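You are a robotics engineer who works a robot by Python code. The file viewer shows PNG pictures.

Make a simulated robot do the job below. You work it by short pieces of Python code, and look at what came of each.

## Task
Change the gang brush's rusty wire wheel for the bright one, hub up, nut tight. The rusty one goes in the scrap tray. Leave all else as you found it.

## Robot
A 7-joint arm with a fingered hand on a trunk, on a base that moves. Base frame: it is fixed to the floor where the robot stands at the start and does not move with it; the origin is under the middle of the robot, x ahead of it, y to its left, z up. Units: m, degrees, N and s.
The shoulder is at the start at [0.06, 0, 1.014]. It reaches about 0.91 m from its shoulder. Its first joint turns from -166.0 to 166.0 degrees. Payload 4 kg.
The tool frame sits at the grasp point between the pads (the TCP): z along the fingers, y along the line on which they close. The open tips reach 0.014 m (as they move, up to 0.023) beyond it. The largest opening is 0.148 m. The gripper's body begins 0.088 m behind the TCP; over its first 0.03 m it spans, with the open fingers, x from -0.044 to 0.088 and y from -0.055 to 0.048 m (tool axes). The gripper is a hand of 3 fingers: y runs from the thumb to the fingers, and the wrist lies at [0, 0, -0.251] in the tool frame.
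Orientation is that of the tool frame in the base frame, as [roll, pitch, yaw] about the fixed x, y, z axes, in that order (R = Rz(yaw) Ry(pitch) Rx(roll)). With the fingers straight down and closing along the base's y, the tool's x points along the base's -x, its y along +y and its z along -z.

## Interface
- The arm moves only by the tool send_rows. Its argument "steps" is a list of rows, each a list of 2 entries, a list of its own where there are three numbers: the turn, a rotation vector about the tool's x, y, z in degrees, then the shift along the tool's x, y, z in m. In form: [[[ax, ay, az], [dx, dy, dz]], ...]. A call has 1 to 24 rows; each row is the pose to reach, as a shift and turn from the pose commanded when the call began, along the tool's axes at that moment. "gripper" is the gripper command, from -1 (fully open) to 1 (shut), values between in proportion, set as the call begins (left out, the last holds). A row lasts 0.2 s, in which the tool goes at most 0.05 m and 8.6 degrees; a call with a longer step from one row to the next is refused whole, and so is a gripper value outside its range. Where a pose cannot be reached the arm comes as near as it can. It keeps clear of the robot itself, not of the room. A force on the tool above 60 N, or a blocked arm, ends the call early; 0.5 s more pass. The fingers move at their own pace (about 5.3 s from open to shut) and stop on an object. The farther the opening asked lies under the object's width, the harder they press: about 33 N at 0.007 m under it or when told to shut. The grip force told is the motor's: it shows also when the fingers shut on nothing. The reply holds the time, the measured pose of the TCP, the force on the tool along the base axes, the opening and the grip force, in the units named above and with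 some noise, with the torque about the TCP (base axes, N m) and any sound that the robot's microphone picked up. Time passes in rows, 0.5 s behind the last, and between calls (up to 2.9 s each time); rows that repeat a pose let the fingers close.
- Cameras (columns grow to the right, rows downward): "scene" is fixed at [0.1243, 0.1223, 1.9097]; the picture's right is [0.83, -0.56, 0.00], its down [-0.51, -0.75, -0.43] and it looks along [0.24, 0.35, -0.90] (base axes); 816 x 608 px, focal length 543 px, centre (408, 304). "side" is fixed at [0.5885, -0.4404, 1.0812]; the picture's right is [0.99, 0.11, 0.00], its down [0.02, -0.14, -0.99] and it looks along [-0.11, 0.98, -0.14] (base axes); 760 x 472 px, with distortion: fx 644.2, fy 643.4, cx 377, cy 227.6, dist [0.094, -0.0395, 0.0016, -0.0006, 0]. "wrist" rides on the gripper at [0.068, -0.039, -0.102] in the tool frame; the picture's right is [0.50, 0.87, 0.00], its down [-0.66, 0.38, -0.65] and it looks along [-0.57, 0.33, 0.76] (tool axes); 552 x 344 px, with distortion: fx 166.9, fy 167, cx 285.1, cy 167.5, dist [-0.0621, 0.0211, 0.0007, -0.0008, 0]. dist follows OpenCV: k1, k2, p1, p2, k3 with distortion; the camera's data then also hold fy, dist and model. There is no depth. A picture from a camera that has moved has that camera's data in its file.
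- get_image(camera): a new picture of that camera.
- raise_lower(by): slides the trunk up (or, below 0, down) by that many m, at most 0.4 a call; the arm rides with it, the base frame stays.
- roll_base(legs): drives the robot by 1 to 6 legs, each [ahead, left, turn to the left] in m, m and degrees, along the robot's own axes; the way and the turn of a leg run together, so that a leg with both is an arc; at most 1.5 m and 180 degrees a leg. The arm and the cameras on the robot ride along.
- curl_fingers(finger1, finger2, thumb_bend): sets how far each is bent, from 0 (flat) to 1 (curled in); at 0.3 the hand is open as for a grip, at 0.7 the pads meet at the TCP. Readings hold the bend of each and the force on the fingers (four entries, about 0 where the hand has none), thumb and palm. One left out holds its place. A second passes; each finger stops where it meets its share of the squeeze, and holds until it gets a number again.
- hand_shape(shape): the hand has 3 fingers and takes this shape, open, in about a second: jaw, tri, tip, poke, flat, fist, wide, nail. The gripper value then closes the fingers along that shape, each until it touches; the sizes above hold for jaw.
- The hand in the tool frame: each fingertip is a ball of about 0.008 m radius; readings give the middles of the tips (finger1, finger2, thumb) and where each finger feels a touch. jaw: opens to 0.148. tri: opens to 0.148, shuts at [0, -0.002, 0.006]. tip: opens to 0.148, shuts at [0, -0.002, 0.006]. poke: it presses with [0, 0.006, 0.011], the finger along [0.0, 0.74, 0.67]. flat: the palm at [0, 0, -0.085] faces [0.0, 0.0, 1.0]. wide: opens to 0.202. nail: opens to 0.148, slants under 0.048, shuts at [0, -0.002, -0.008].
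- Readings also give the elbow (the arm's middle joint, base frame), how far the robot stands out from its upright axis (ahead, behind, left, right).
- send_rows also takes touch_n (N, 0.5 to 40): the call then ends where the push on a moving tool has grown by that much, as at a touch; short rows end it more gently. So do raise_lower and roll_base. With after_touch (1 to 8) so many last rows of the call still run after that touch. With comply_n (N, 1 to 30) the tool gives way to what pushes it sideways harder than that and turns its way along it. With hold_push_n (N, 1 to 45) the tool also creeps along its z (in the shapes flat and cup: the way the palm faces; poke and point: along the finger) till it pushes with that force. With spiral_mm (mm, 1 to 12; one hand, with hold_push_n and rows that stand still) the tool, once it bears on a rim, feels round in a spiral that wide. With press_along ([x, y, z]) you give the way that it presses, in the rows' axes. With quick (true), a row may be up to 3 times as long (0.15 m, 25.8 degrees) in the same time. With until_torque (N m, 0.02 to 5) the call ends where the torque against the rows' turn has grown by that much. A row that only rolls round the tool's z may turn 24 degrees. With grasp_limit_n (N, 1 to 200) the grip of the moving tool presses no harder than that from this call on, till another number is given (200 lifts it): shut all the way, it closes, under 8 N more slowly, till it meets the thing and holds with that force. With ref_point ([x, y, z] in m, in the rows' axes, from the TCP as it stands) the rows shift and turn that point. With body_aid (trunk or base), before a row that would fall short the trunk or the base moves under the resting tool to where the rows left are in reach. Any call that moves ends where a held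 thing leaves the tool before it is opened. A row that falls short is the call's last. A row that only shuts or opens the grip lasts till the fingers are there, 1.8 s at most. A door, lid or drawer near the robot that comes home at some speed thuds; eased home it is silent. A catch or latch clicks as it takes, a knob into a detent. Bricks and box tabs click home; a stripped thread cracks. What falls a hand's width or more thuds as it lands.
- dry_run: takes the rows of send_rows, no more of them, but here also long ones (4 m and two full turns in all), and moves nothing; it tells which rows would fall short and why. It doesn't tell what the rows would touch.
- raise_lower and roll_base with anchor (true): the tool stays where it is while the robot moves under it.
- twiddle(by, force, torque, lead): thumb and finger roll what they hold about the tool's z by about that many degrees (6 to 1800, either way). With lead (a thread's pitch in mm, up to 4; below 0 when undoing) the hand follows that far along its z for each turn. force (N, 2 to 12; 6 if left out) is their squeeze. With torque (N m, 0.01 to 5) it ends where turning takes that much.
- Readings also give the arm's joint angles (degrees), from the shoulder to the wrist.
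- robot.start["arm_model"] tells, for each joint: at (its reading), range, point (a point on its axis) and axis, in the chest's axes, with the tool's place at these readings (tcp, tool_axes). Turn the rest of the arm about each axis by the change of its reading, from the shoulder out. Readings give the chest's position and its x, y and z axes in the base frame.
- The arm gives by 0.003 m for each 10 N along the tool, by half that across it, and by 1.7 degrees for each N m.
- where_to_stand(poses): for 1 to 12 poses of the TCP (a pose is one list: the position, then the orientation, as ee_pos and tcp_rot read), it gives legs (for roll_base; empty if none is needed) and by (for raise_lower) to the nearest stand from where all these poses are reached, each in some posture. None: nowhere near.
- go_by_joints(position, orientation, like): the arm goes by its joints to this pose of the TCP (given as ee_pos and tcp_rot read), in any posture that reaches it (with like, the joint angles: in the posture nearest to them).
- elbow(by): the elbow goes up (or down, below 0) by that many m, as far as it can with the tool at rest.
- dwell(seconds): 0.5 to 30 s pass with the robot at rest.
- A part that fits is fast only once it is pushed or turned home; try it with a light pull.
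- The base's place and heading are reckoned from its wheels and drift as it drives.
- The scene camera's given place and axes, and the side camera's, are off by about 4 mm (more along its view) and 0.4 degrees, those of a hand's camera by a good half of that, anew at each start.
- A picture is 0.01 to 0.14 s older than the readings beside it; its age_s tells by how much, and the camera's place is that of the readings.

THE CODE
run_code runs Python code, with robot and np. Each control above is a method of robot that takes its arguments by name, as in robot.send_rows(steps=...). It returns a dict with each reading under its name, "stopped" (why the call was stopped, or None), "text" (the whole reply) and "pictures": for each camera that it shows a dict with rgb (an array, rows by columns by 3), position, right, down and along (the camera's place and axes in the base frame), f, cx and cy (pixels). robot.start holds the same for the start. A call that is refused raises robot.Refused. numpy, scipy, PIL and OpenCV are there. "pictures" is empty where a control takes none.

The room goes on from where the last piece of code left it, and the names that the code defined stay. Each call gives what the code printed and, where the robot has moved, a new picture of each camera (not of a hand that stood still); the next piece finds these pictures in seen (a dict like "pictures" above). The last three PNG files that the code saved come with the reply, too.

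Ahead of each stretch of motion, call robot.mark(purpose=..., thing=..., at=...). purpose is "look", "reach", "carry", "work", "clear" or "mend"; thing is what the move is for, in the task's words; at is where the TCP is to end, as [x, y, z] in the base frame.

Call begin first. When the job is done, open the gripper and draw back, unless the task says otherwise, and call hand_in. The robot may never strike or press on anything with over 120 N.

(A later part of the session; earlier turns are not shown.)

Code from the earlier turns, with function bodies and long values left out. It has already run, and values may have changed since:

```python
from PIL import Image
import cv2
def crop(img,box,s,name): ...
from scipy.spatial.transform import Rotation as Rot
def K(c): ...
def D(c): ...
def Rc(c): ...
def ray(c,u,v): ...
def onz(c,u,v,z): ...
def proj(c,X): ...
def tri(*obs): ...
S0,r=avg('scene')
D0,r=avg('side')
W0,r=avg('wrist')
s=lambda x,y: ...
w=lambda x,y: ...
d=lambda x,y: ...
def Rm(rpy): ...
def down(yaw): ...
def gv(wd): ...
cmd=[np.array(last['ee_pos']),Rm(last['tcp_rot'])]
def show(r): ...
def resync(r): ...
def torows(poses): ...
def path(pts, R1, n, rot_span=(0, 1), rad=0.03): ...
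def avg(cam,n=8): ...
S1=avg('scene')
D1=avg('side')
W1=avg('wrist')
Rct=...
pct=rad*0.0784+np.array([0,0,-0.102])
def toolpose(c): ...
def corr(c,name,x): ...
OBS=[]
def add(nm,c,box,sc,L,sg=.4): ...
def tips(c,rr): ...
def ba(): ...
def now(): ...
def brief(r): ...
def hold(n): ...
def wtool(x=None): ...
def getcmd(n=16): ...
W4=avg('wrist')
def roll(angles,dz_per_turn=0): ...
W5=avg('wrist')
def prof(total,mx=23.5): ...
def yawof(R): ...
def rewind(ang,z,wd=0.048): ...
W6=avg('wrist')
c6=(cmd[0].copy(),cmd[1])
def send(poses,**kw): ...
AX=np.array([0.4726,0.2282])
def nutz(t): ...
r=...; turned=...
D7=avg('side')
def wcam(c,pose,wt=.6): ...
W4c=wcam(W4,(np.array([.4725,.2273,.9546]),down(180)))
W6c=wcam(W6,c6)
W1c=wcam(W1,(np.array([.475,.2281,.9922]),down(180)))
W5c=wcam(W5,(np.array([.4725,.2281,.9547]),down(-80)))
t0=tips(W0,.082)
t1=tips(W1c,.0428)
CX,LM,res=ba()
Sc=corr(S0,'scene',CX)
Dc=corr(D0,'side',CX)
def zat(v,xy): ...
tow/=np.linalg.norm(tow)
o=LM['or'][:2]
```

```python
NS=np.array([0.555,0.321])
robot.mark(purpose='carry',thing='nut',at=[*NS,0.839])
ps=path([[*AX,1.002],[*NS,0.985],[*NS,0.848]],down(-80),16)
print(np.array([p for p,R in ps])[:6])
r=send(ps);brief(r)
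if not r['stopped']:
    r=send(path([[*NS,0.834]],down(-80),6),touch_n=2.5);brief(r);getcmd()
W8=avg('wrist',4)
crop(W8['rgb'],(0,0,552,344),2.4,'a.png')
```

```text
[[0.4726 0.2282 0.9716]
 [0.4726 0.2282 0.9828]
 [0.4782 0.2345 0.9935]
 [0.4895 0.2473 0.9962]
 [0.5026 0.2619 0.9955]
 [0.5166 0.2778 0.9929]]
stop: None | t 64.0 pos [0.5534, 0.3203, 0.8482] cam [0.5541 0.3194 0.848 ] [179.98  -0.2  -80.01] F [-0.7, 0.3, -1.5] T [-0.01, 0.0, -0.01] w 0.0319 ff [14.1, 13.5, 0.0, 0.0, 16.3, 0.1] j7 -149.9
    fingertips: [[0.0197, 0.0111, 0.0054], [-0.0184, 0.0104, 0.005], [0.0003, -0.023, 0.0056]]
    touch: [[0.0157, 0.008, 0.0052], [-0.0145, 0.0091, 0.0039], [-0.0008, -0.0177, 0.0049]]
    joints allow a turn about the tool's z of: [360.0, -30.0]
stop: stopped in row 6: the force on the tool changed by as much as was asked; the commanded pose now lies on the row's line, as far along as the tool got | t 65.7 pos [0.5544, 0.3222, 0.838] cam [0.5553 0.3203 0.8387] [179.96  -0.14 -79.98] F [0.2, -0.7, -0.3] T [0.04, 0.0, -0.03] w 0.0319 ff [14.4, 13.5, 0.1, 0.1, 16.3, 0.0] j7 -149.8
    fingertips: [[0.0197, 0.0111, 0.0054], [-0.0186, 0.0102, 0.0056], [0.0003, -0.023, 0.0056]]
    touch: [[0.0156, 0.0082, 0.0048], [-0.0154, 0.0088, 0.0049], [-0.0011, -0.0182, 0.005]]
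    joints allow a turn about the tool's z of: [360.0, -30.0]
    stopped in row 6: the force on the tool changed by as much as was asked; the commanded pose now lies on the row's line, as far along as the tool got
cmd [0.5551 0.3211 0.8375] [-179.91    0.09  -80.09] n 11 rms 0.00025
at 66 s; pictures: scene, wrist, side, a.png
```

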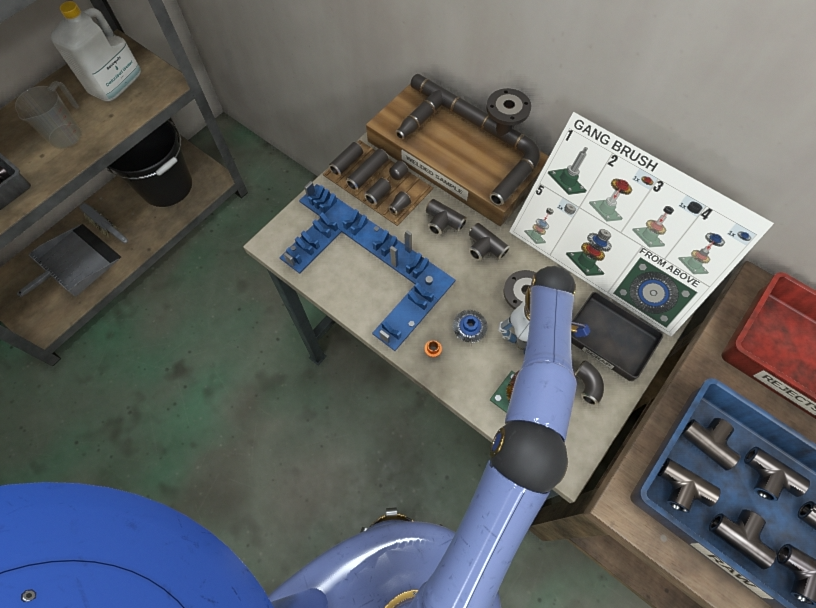

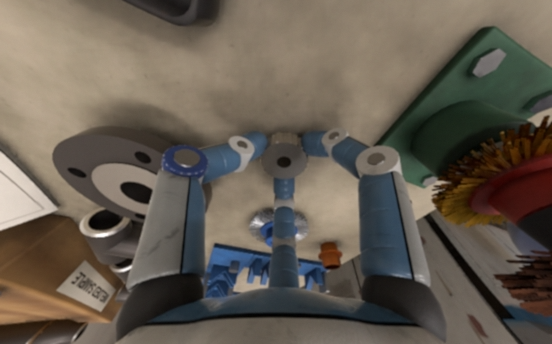

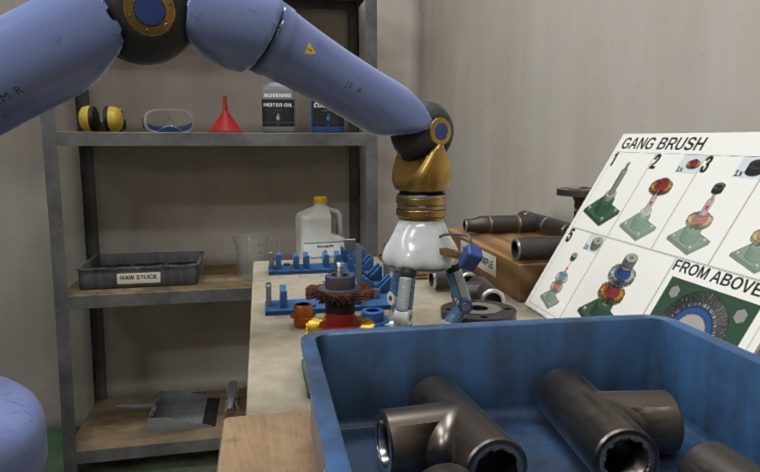

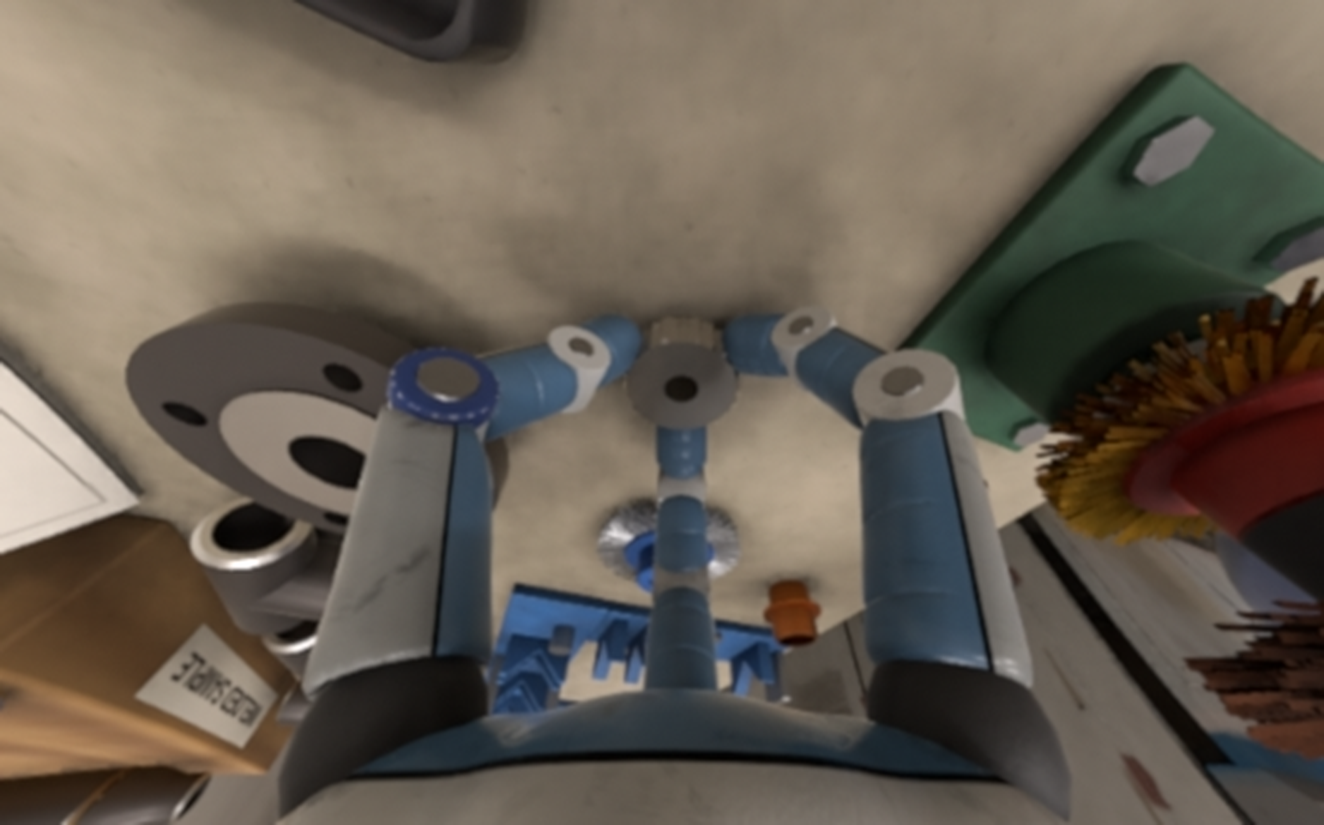

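```python
NUTZ=0.8378
robot.mark(purpose='clear',thing='nut',at=[*NS,0.98])
r=send([(np.array([*NS,NUTZ]),down(-80))]*3,gripper=gv(0.054));print(r['gripper_width'],r['wrist_force'])
W9=avg('wrist',4)
robot.mark(purpose='reach',thing='rusty wire wheel',at=[*AX,0.9387])
ps=path([[*NS,1.0],[*AX,1.0],[*AX,0.942]],down(-120),16,rot_span=(.35,.85),rad=.02)+[(np.array([*AX,0.9387]),down(-120))]
print(np.array([p for p,R in ps])[6:])
r=send(ps);brief(r)
W10=avg('wrist');D10=avg('side');c10=(cmd[0].copy(),cmd[1])
crop(W10['rgb'],(235,110,335,210),11,'a.png')
crop(D10['rgb'],(280,215,410,345),8,'c.png')
```

```text
0.0505 [-0.3, -0.3, 0.3]
[[0.555  0.321  0.973 ]
 [0.5476 0.3127 0.9955]
 [0.5298 0.2927 1.    ]
 [0.5121 0.2727 1.    ]
 [0.4953 0.2538 1.    ]
 [0.48   0.2366 0.9981]
 [0.4731 0.2288 0.9812]
 [0.4726 0.2282 0.964 ]
 [0.4726 0.2282 0.9507]
 [0.4726 0.2282 0.942 ]
 [0.4726 0.2282 0.9387]]
stop: None | t 70.6 pos [0.4723, 0.2282, 0.94] cam [0.4736 0.229  0.9397] [ 179.88   -0.23 -119.94] F [0.3, 0.9, -0.3] T [-0.01, 0.0, -0.04] w 0.0539 ff [0.0, 0.1, 0.0, 0.1, 0.0, 0.0] j7 -117.1
    fingertips: [[0.0299, 0.0169, 0.0063], [-0.0298, 0.0168, 0.0064], [-0.0005, -0.0353, 0.006]]
    joints allow a turn about the tool's z of: [340.0, -60.0]
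at 71 s; pictures: scene, wrist, side, a.png, c.png
```

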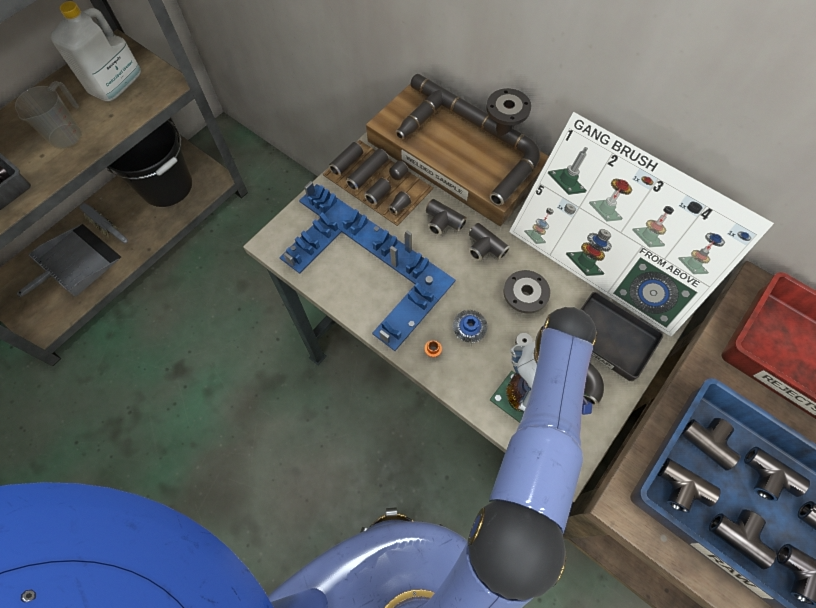

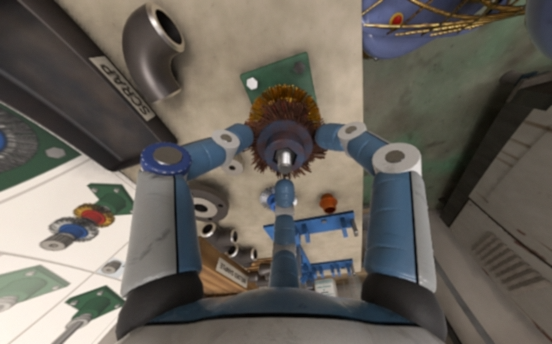

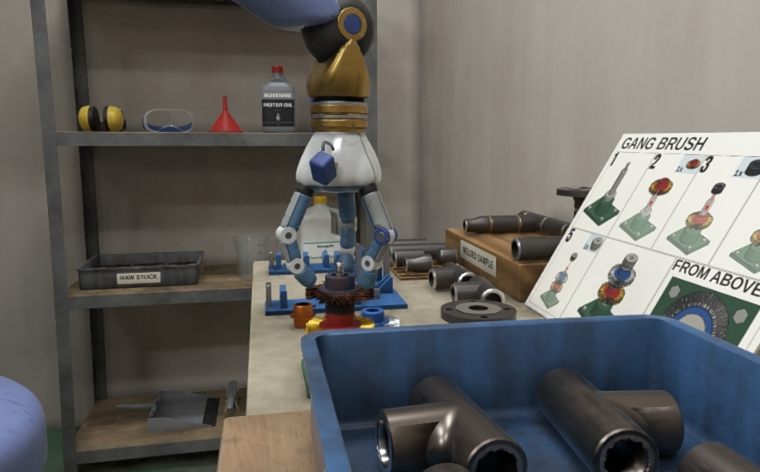

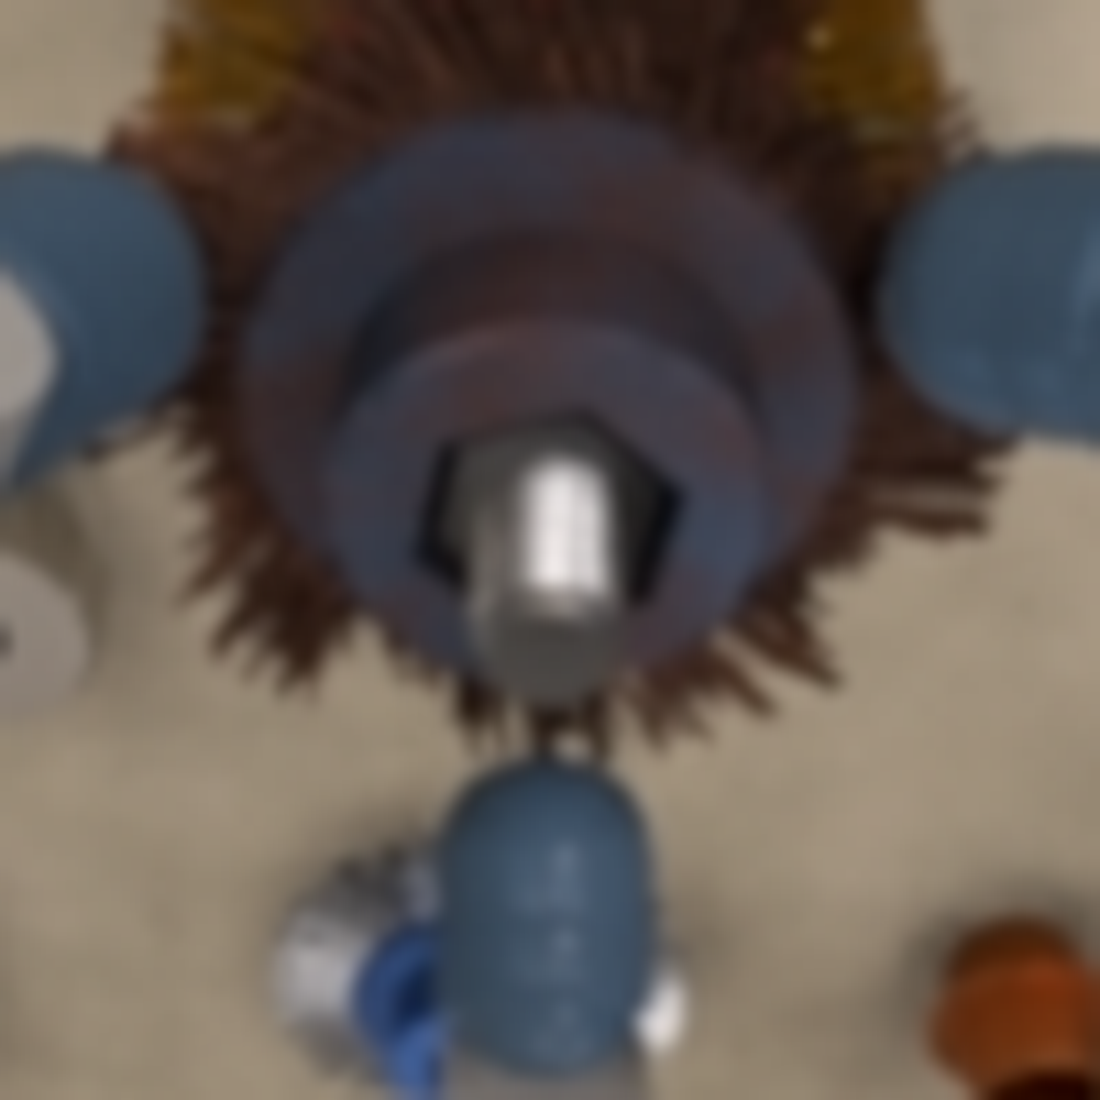

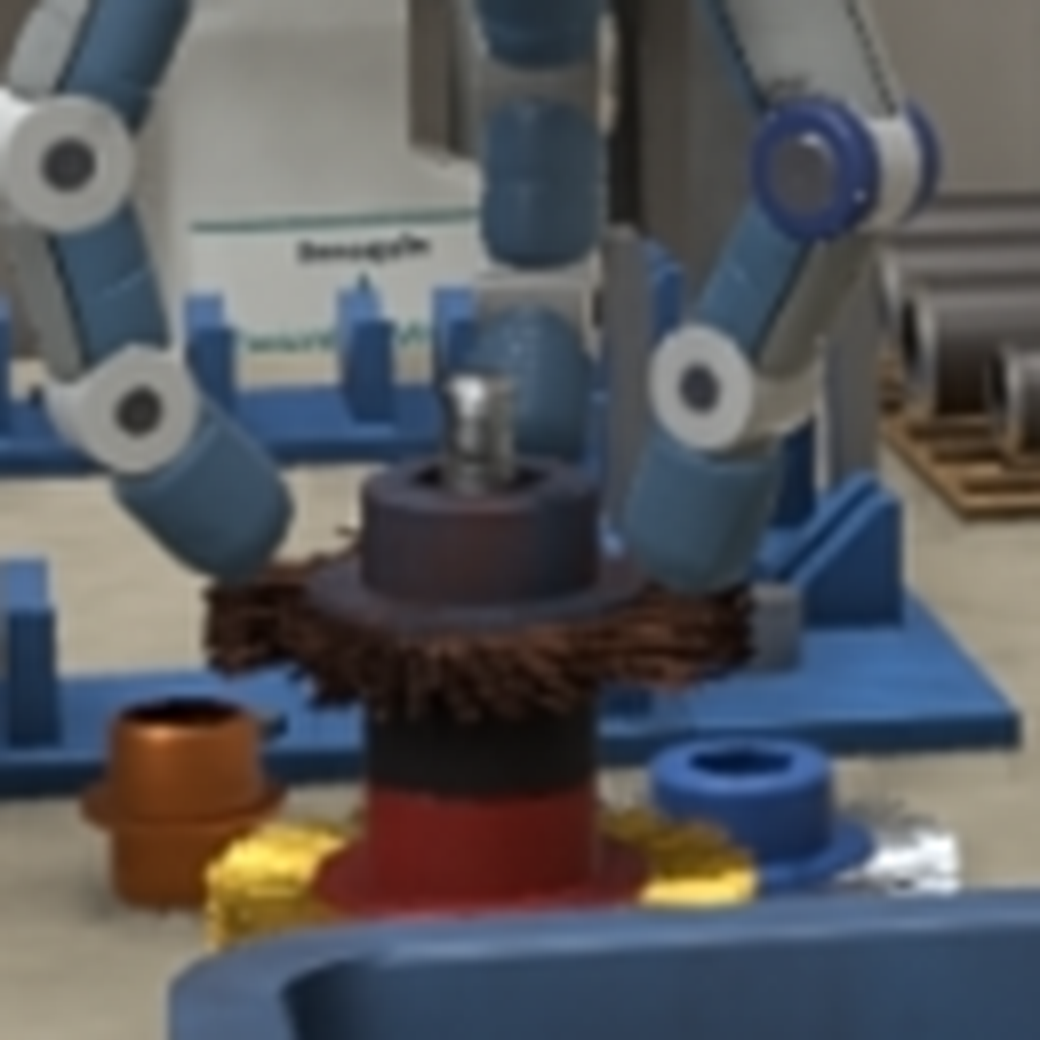

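```python
from scipy.ndimage import map_coordinates
from scipy.optimize import minimize
def rect(c,cen,z,half=.025,n=600,gain=1.):
    g=np.linspace(-half,half,n);X,Y=np.meshgrid(cen[0]+g,cen[1]-g)
    uv=proj(c,np.c_[X.ravel(),Y.ravel(),np.full(n*n,z)]).reshape(n,n,2).astype(np.float32)
    return np.clip(cv2.remap(c['fl'].astype(np.float32),uv[...,0],uv[...,1],cv2.INTER_CUBIC)*gain,0,255).astype(np.uint8)
def hexfit(c,cen,z,ap=.0085,d=.0008,ch=2,mask=None,sgn=1):
    im=c['fl'][...,ch]
    from scipy.ndimage import spline_filter
    imf=spline_filter(im,3)
    def score(x):
        th=np.radians(x[2])+np.pi/6+np.arange(6)*np.pi/3
        nn=np.c_[np.cos(th),np.sin(th)];tt=np.c_[-nn[:,1],nn[:,0]];s_=np.linspace(-.52,.52,11)*x[3]*1e-3
        E=(np.array(cen)+x[:2]*1e-3+nn[:,None]*x[3]*1e-3+tt[:,None]*s_[None,:,None]).reshape(-1,2);N=np.repeat(nn,11,0)
        if mask is not None: m=mask(E-np.array(cen));E=E[m];N=N[m]
        def val(Q):
            uv=proj(c,np.c_[Q,np.full(len(Q),z)]);return map_coordinates(imf,[uv[:,1],uv[:,0]],order=3,prefilter=False)
        return -sgn*np.mean(val(E+d*N)-val(E-d*N))
    best=None
    for a0 in (0,15,30,45):
        x0=np.array([0,0,a0,ap*1e3]);o=minimize(score,x0,method='Nelder-Mead',options=dict(initial_simplex=np.vstack([x0,x0+np.diag([.8,.8,6,.5])])))
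        if best is None or o.fun<best.fun: best=o
    x=best.x;return np.array(cen)+x[:2]*1e-3,x[2]%60,x[3],best.fun
def drawhex(im,cen,h,half=.025):
    n=im.shape[0];im=im.copy()
    for k in range(6):
        t=np.radians(h[1]+60*k);q=h[0]+h[2]*1e-3/np.cos(np.pi/6)*np.array([np.cos(t),np.sin(t)])-cen
        cv2.circle(im,(int(round((q[0]/half+1)*(n-1)/2)),int(round((1-q[1]/half)*(n-1)/2))),3,(0,255,0),-1)
    return im
A=corr(wcam(W10,c10),'wrist',CX);B=corr(W6c,'wrist',CX);C=corr(S1,'scene',CX);WH=LM['wh']
hA=hexfit(A,AX,.9372,mask=lambda E:(E[:,1]<0)|(abs(E[:,0])>.0068));hB=hexfit(B,WH[:2],WH[2],d=.001);hC=hexfit(C,WH[:2],WH[2],d=.0015)
print(hA,hB,hC,sep='\n')
Image.fromarray(np.hstack([drawhex(rect(A,AX,.9372,gain=2.2),AX,hA),drawhex(rect(B,WH[:2],WH[2],gain=1.4),WH[:2],hB),drawhex(rect(C,WH[:2],WH[2],gain=1.3),WH[:2],hC)])).save('a.png')
print('plate dir',np.degrees(np.arctan2(*(LM['b1']-LM['b2'])[[1,0]]))-90)
r=send(hold(2),gripper=1,grasp_limit_n=20);brief(r)
W11=avg('wrist');D11=avg('side')
crop(D11['rgb'],(280,215,410,345),8,'c.png')
```

```text
(array([0.4729, 0.227 ]), np.float64(17.007641603481773), np.float64(8.554108600908492), np.float64(-30.7155413691841))
(array([0.4856, 0.4145]), np.float64(30.34809909371106), np.float64(8.248834795394), np.float64(-66.29983371141803))
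(array([0.4862, 0.4153]), np.float64(31.117150226668766), np.float64(8.077821808608665), np.float64(-86.90539872571729))
plate dir 16.392658168921287
stop: None | t 72.6 pos [0.4724, 0.2277, 0.9396] cam [0.4737 0.2285 0.9393] [ 179.93   -0.24 -119.9 ] F [0.4, -1.1, -0.2] T [0.0, -0.03, 0.01] w 0.0274 ff [11.2, 11.4, 0.0, 0.1, 12.9, 0.0] j7 -117.1
    mean force: [-0.02, -0.32, 0.2]
    fingertips: [[0.0168, 0.011, 0.0052], [-0.0177, 0.0112, 0.0047], [0.0005, -0.0205, 0.0054]]
    touch: [[0.0118, 0.0083, 0.0051], [-0.0132, 0.006, 0.0039], [0.0008, -0.015, 0.0058]]
    joints allow a turn about the tool's z of: [340.0, -60.0]
at 73 s; pictures: scene, wrist, side, a.png, c.png
```

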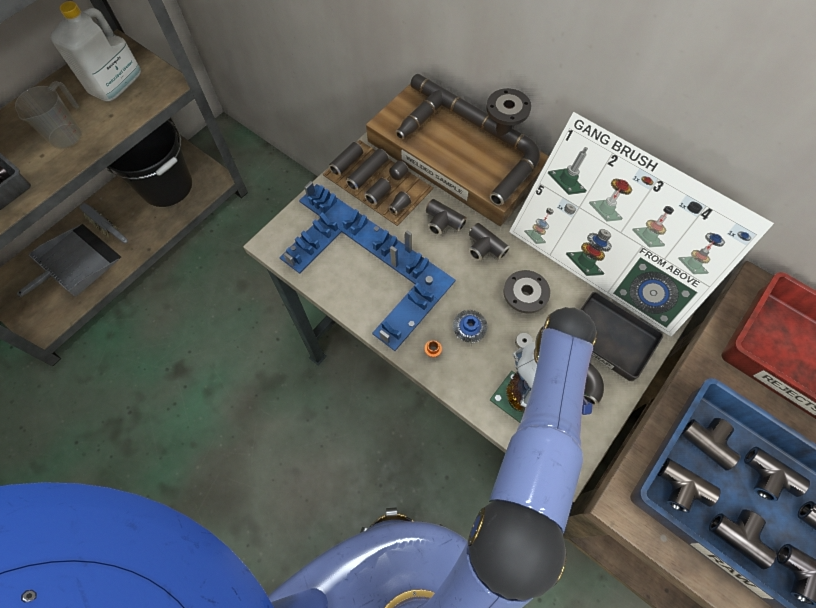

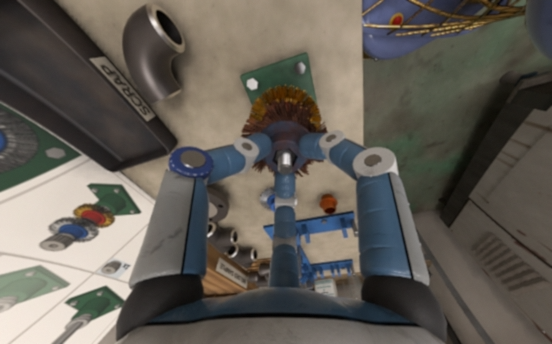

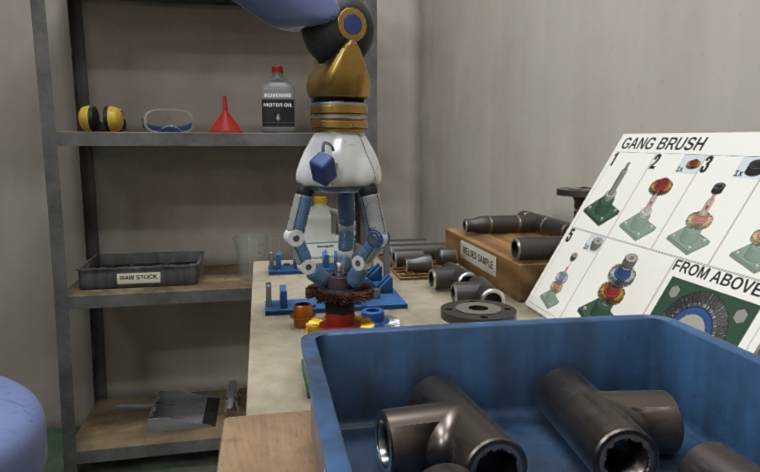

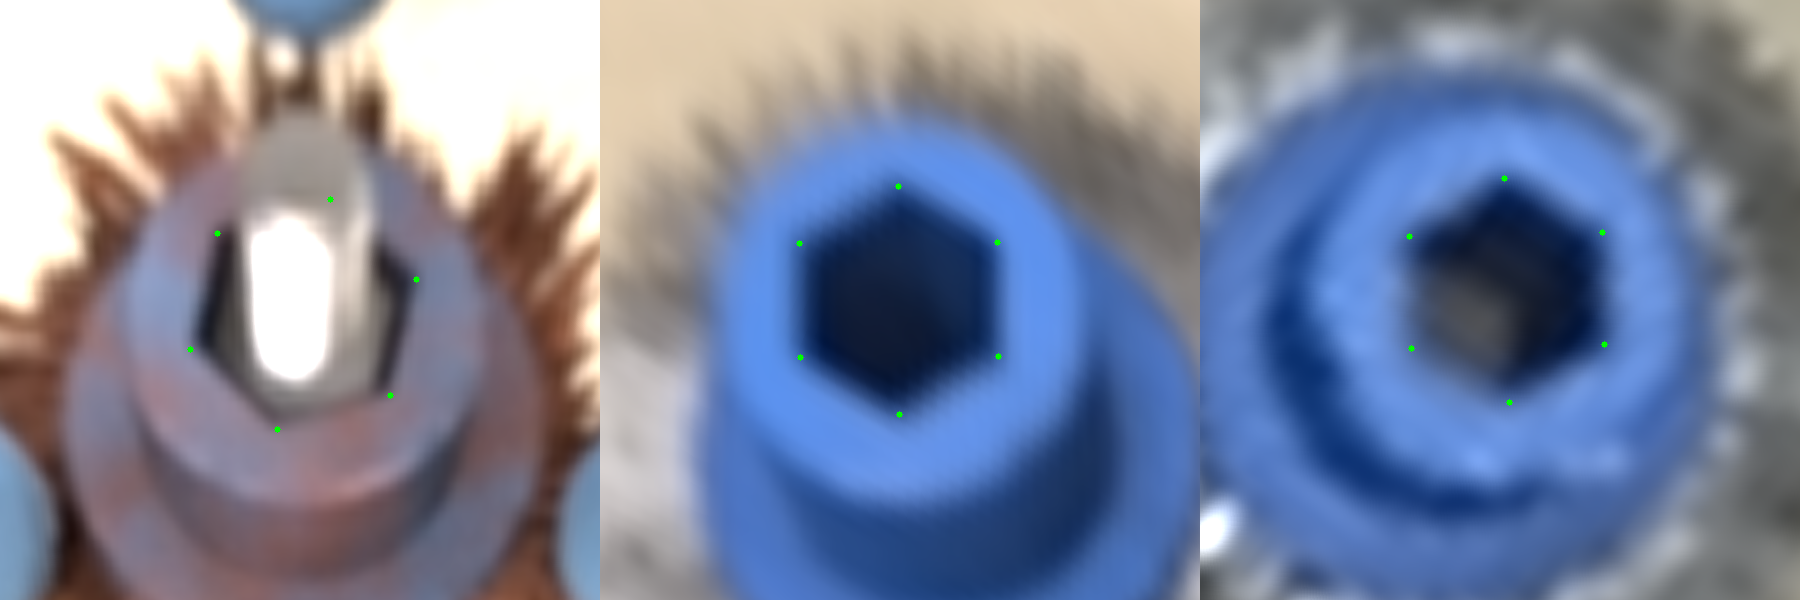

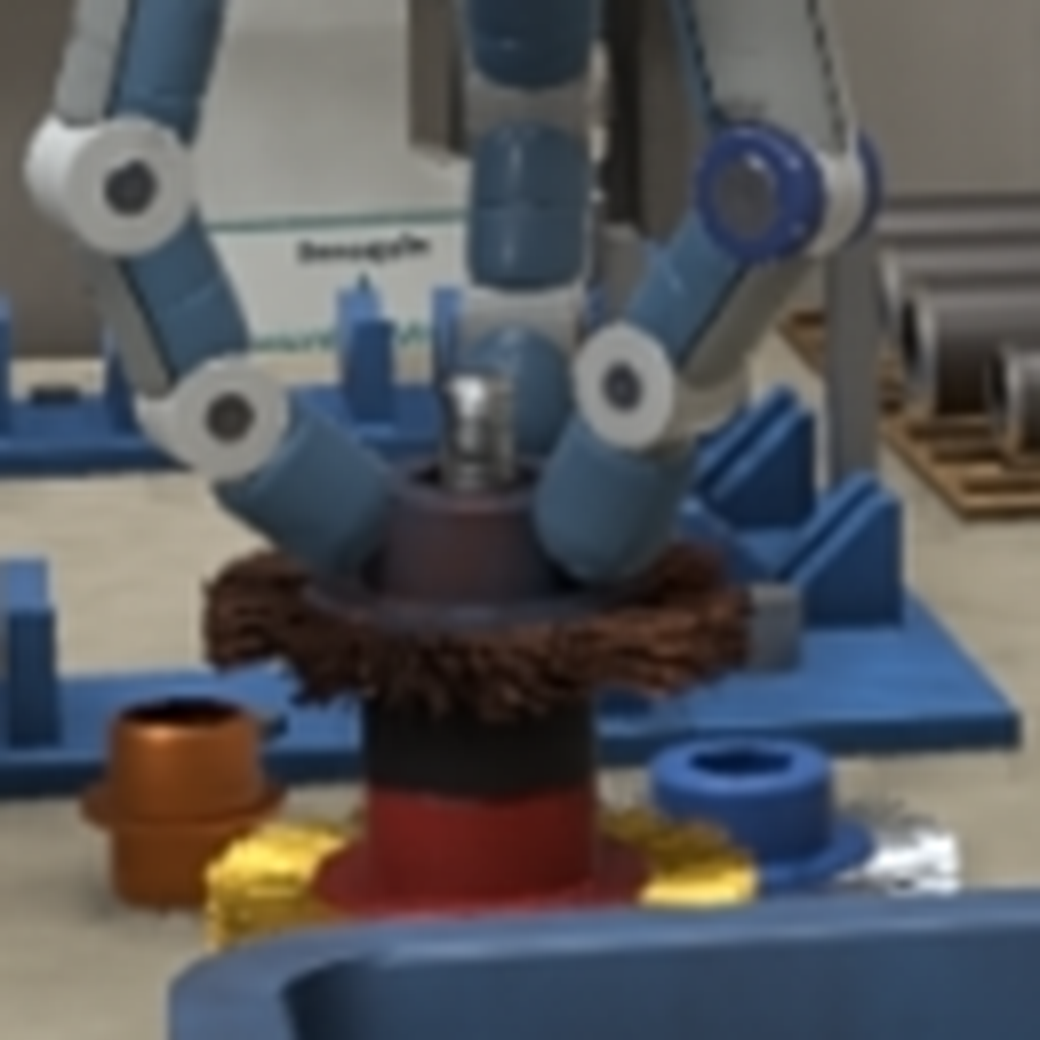

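```python
print('board',onz(Sc,510.5,231.5,.821),onz(Sc,671.5,335,.821))
rim=np.array([onz(Sc,430+x/5-.5,260+y/5-.5,0.856) for x,y in[(668,368),(818,155),(1170,372),(1025,598)]]);print(rim,rim.mean(0))
TR=rim.mean(0)[:2]+[-.004,-.001]
print(robot.dry_run(steps=torows([([*TR,.97],down(-140)),([*TR,.85],down(-140))]))['text'])
robot.mark(purpose='carry',thing='rusty wire wheel',at=[*TR,0.853])
r=send(path([[*AX,0.972]],down(-120),7),touch_n=10);brief(r)
D12=avg('side',4)
crop(D12['rgb'],(280,200,410,330),8,'c.png')
```

```text
board [0.7134 0.5535 0.821 ] [0.8323 0.1533 0.821 ]
[[0.6269 0.2837 0.856 ]
 [0.7463 0.3215 0.856 ]
 [0.7976 0.1634 0.856 ]
 [0.6785 0.1272 0.856 ]] [0.7123 0.224  0.856 ]
would fall short: row 1, 2 (row 1: the arm is stretched; short by 0.057 m and 5.0 degrees; no clear posture reaches the last pose from here; it does with the base 0.1 m ahead and 0.0 to the left; it does with the tool turned by [19.0, -23.0, 0.0] degrees about the base axes; with body_aid the robot looks for a place from which the rows are in reach)
fingertips at the last pose, as now bent (base frame): [[0.688, 0.221, 0.845], [0.715, 0.243, 0.845], [0.721, 0.208, 0.844]]
stop: None | t 75.3 pos [0.4724, 0.2271, 0.9706] cam [0.4723 0.2277 0.9705] [ 179.84   -0.34 -119.88] F [-0.5, 0.1, -0.7] T [0.01, 0.0, -0.01] w 0.0266 ff [16.1, 16.7, 0.1, 0.1, 17.1, 0.1] j7 -117.4
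    fingertips: [[0.0168, 0.011, 0.0052], [-0.0168, 0.0114, 0.0053], [0.0005, -0.0185, 0.0041]]
    touch: [[0.0127, 0.0091, 0.0049], [-0.0135, 0.0084, 0.005], [0.0014, -0.0143, 0.0059]]
    joints allow a turn about the tool's z of: [340.0, -60.0]
at 75 s; pictures: scene, wrist, side, c.png
```

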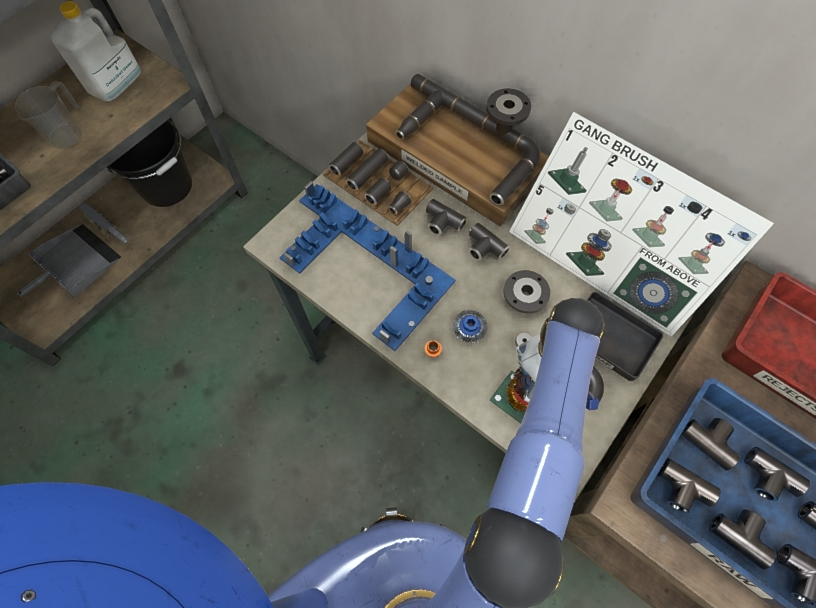

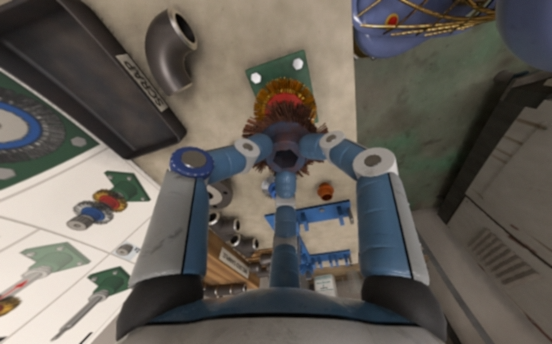

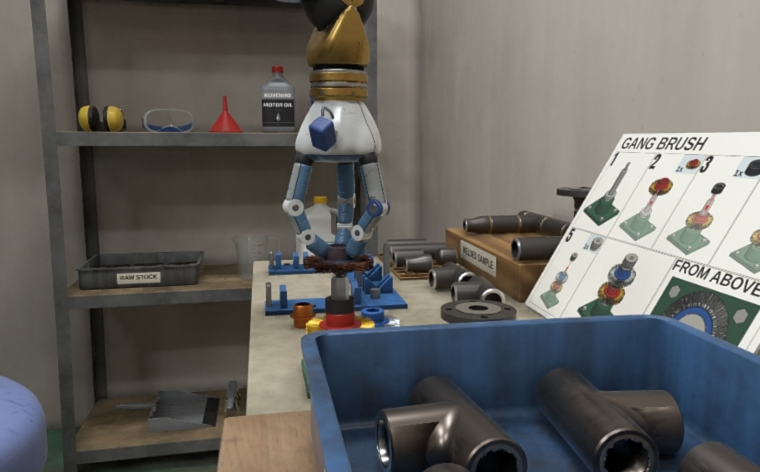

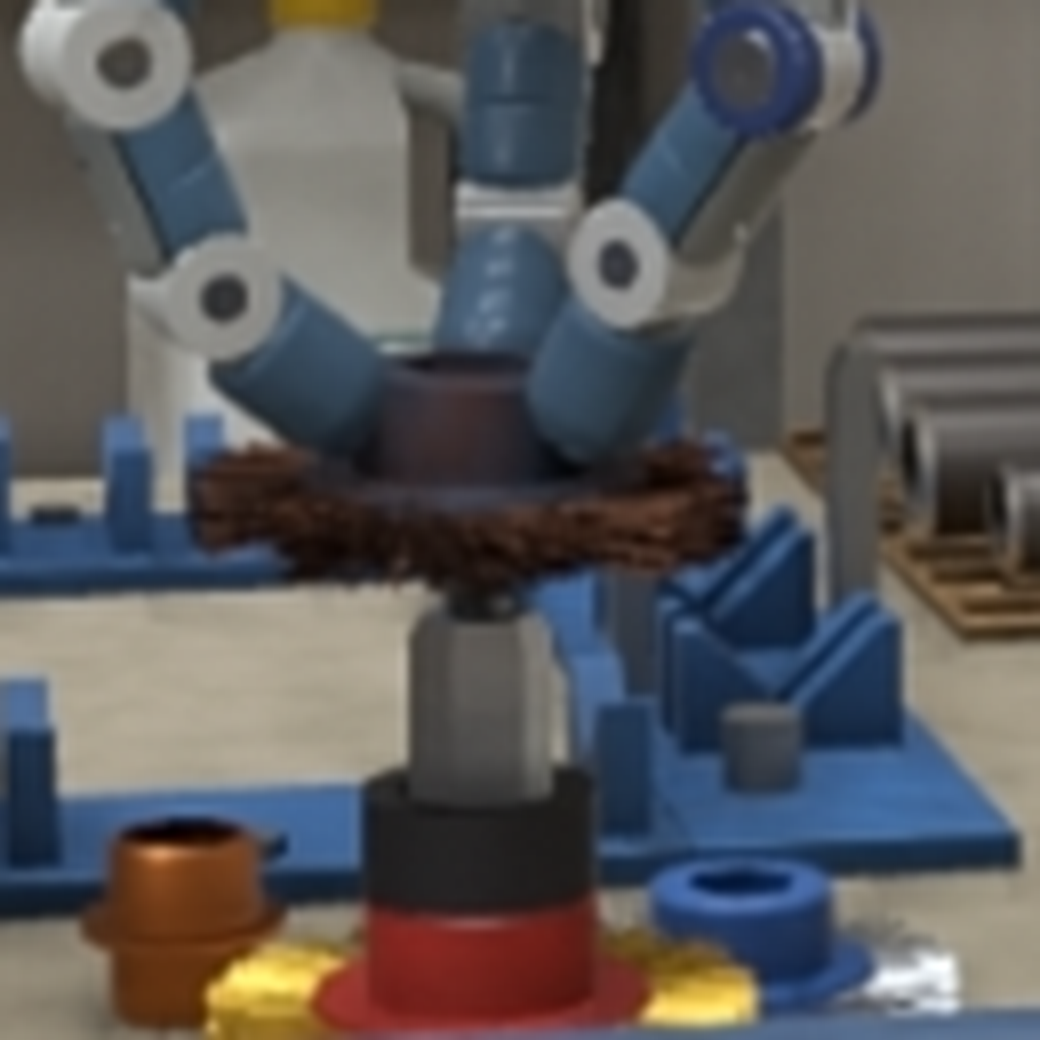

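```python
u=np.array([np.cos(np.radians(17.6)),np.sin(np.radians(17.6))]);TC=rim.mean(0)[:2]
print('far floor edge',[(onz(Sc,430+x/5-.5,260+y/5-.5,0.824)[:2]-TC)@u for x,y in[(815,195),(1130,385)]],'rim',(rim[:,:2]-TC)@u)
print('near inner rim',[(onz(Sc,430+x/5-.5,260+y/5-.5,0.856)[:2]-TC)@u for x,y in[(700,372),(1020,578)]])
def lean(yaw,al,ph=19): return Rot.from_rotvec(np.radians(al)*np.array([np.sin(np.radians(ph)),-np.cos(np.radians(ph)),0]))*down(yaw)
for off in(-.01,):
  for z in (.85,.90,.92):
    for al in (0,3,5,7,9,12):
        t=robot.dry_run(steps=torows([([*(TC+u*off),z],lean(-130,al))]))['text']
        print(off,z,al,t[:100].split('\n')[0])
W12=avg('wrist',4);c12=(cmd[0].copy(),cmd[1])
A=corr(wcam(W12,c12),'wrist',CX);Sc['fl']=S0['rgb'].astype(float)
def circ(im,cen,half,p,rr):
    n=im.shape[0];q=(np.array(p)-cen)/half;cv2.circle(im,(int((q[0]+1)*n/2),int((1-q[1])*n/2)),int(rr/half*n/2),(0,255,0),1);return im
Image.fromarray(np.hstack([circ(rect(c,TC,z,.13,gain=1.6),TC,.13,TC-u*.01,.037) for c,z in((A,.856),(Sc,.856),(Sc,.824))])).save('a.png')
```

```text
far floor edge [np.float64(0.06360008023524087), np.float64(0.06701656347600193)] rim [-0.0634  0.0618  0.063  -0.0615]
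near inner rim [np.float64(-0.05675887618802922), np.float64(-0.05521548430391336)]
-0.01 0.85 0 would fall short: row 1 (row 1: the arm is stretched; short by 0.025 m and 1.0 degrees; no clear pos
-0.01 0.85 3 would fall short: row 1 (row 1: the arm is stretched; short by 0.008 m and 0.0 degrees; no clear pos
-0.01 0.85 5 every row is in reach
-0.01 0.85 7 every row is in reach
-0.01 0.85 9 every row is in reach
-0.01 0.85 12 every row is in reach
-0.01 0.9 0 would fall short: row 1 (row 1: the arm is stretched; short by 0.034 m and 1.0 degrees; no clear pos
-0.01 0.9 3 would fall short: row 1 (row 1: the arm is stretched; short by 0.019 m and 1.0 degrees; no clear pos
-0.01 0.9 5 would fall short: row 1 (row 1: the arm is stretched; short by 0.008 m and 0.0 degrees; the last pos
-0.01 0.9 7 every row is in reach
-0.01 0.9 9 every row is in reach
-0.01 0.9 12 every row is in reach
-0.01 0.92 0 would fall short: row 1 (row 1: the arm is stretched; short by 0.039 m and 2.0 degrees; no clear pos
-0.01 0.92 3 would fall short: row 1 (row 1: the arm is stretched; short by 0.024 m and 1.0 degrees; no clear pos
-0.01 0.92 5 would fall short: row 1 (row 1: the arm is stretched; short by 0.013 m and 1.0 degrees; the last pos
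-0.01 0.92 7 every row is in reach
-0.01 0.92 9 every row is in reach
-0.01 0.92 12 every row is in reach
at 75 s; pictures: scene, wrist, side, a.png
```

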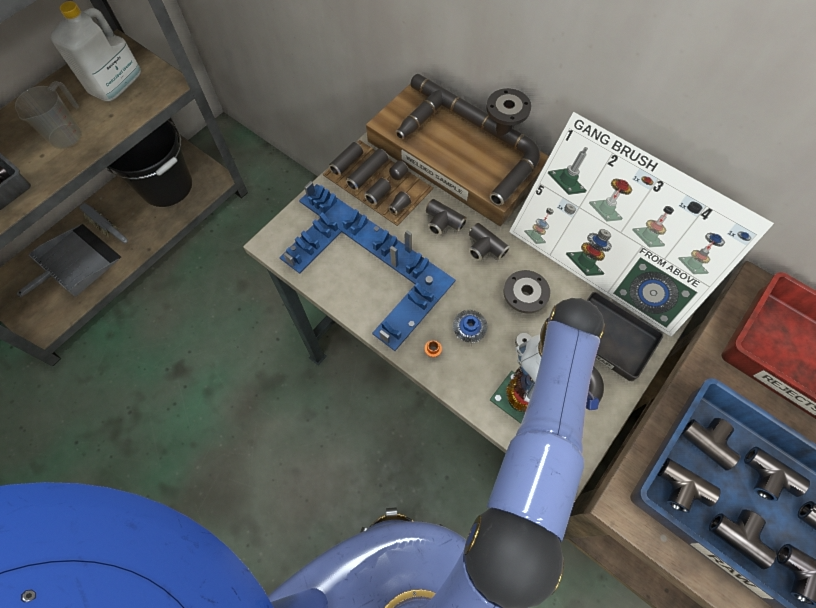

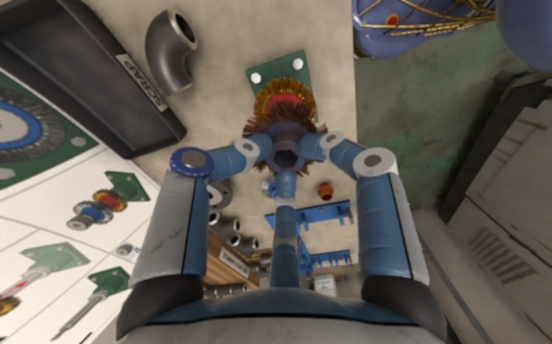

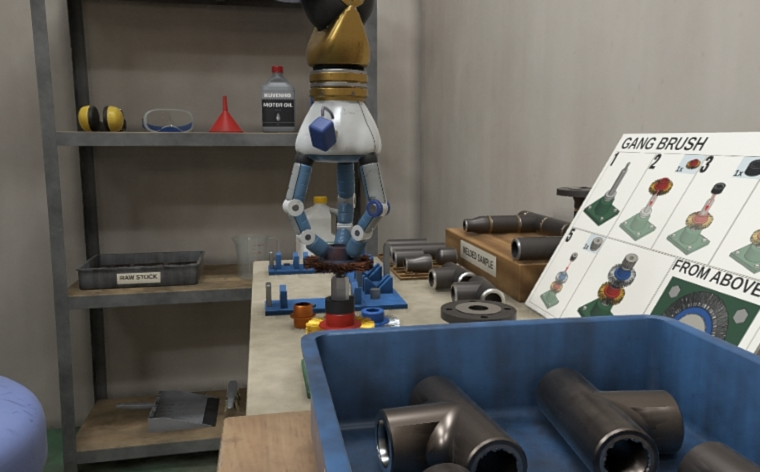

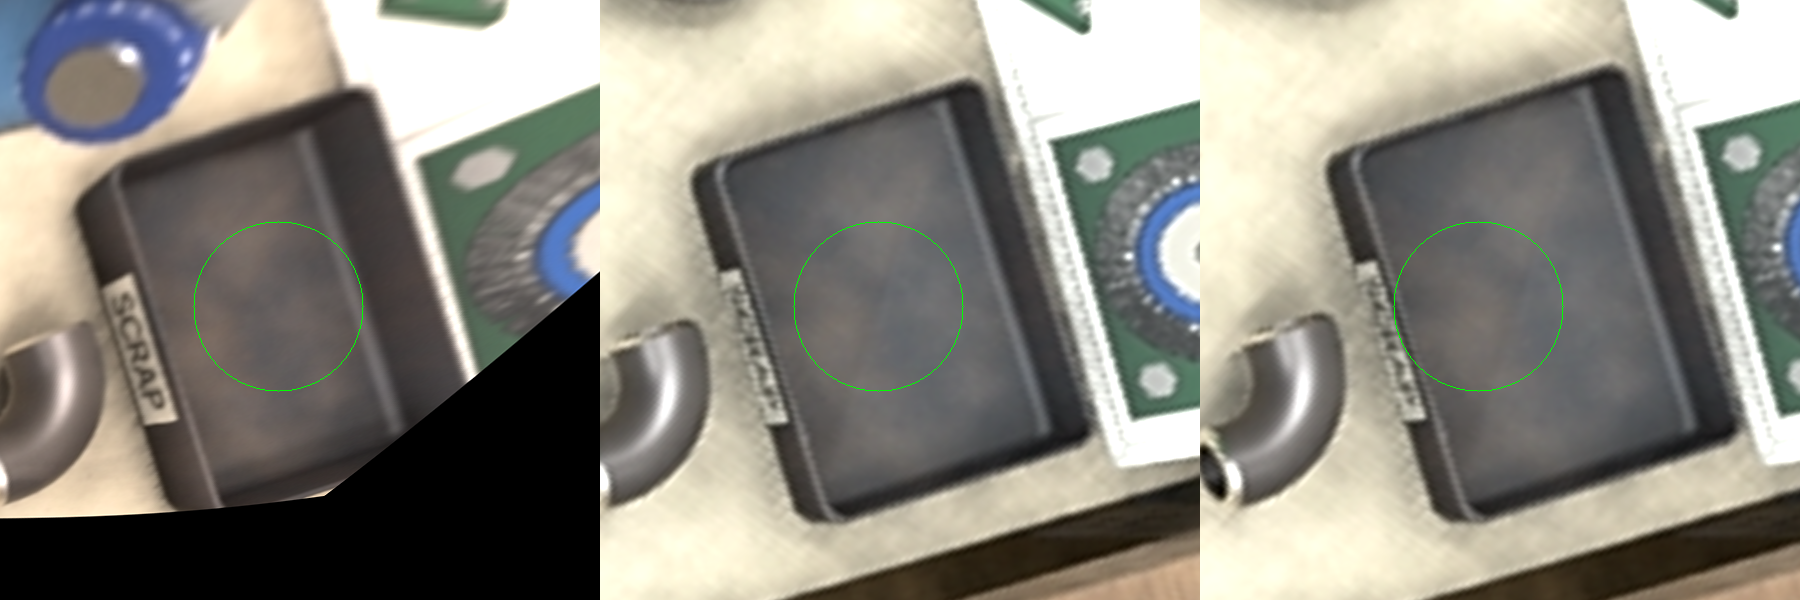

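```python
TP=TC-u*.008
ps=path([[*AX,1.0],[.56,.226,1.0],[*TP,.925],[*TP,.868]],lean(-130,8),15,rot_span=(.2,.65),rad=.02)
print(np.array([p for p,R in ps]))
t=robot.dry_run(steps=torows(ps))['text'];print(t)
assert 'every row' in t
r=send(ps);brief(r);print(r['joint angles'])
if not r['stopped']:
    r=send(path([[*TP,0.850]],lean(-130,6),6),touch_n=2.5);brief(r)
W13=avg('wrist',4)
crop(W13['rgb'],(140,30,430,260),4,'a.png')
```

```text
[[0.4726 0.2282 0.9813]
 [0.4775 0.2281 0.994 ]
 [0.4955 0.2276 0.9991]
 [0.518  0.2271 1.    ]
 [0.5433 0.2264 0.9999]
 [0.5697 0.2257 0.9933]
 [0.5957 0.2249 0.9815]
 [0.6213 0.2241 0.9682]
 [0.6466 0.2233 0.9551]
 [0.6709 0.2226 0.9425]
 [0.6929 0.2219 0.9301]
 [0.7034 0.2216 0.9106]
 [0.7047 0.2215 0.8918]
 [0.7047 0.2215 0.8773]
 [0.7047 0.2215 0.868 ]]
every row is in reach
fingertips at the last pose, as now bent (base frame): [[0.686, 0.216, 0.86], [0.708, 0.242, 0.864], [0.72, 0.21, 0.864]]
stop: None | t 78.6 pos [0.7043, 0.2228, 0.8662] cam [0.7044 0.2213 0.866 ] [-175.81    6.48 -129.6 ] F [0.7, 0.0, -1.1] T [-0.02, -0.01, 0.0] w 0.0263 ff [17.2, 17.0, 0.0, 0.0, 16.6, 0.1] j7 -119.5
    fingertips: [[0.0168, 0.011, 0.0052], [-0.0168, 0.0114, 0.0053], [0.0005, -0.0185, 0.0041]]
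    touch: [[0.0133, 0.01, 0.0059], [-0.0131, 0.0081, 0.0047], [0.0006, -0.014, 0.0055]]
    joints allow a turn about the tool's z of: [300.0, -60.0]
[-17.4, 66.0, 6.3, 30.9, -6.1, 75.5, -119.5]
stop: stopped in row 6: the force on the tool changed by as much as was asked; the commanded pose now lies on the row's line, as far along as the tool got | t 80.3 pos [0.7053, 0.2224, 0.8544] cam [0.7049 0.2217 0.8549] [-176.86    5.3  -129.65] F [-0.2, 0.1, 0.6] T [-0.02, 0.02, -0.01] w 0.0265 ff [17.3, 17.4, 0.0, 0.0, 17.0, 0.0] j7 -119.9
    fingertips: [[0.0168, 0.011, 0.0052], [-0.0168, 0.0114, 0.0053], [0.0005, -0.0185, 0.0041]]
    touch: [[0.0119, 0.0107, 0.0051], [-0.0136, 0.008, 0.0054], [0.0006, -0.014, 0.0054]]
    joints allow a turn about the tool's z of: [300.0, -50.0]
    stopped in row 6: the force on the tool changed by as much as was asked; the commanded pose now lies on the row's line, as far along as the tool got
at 80 s; pictures: scene, wrist, side, a.png
```

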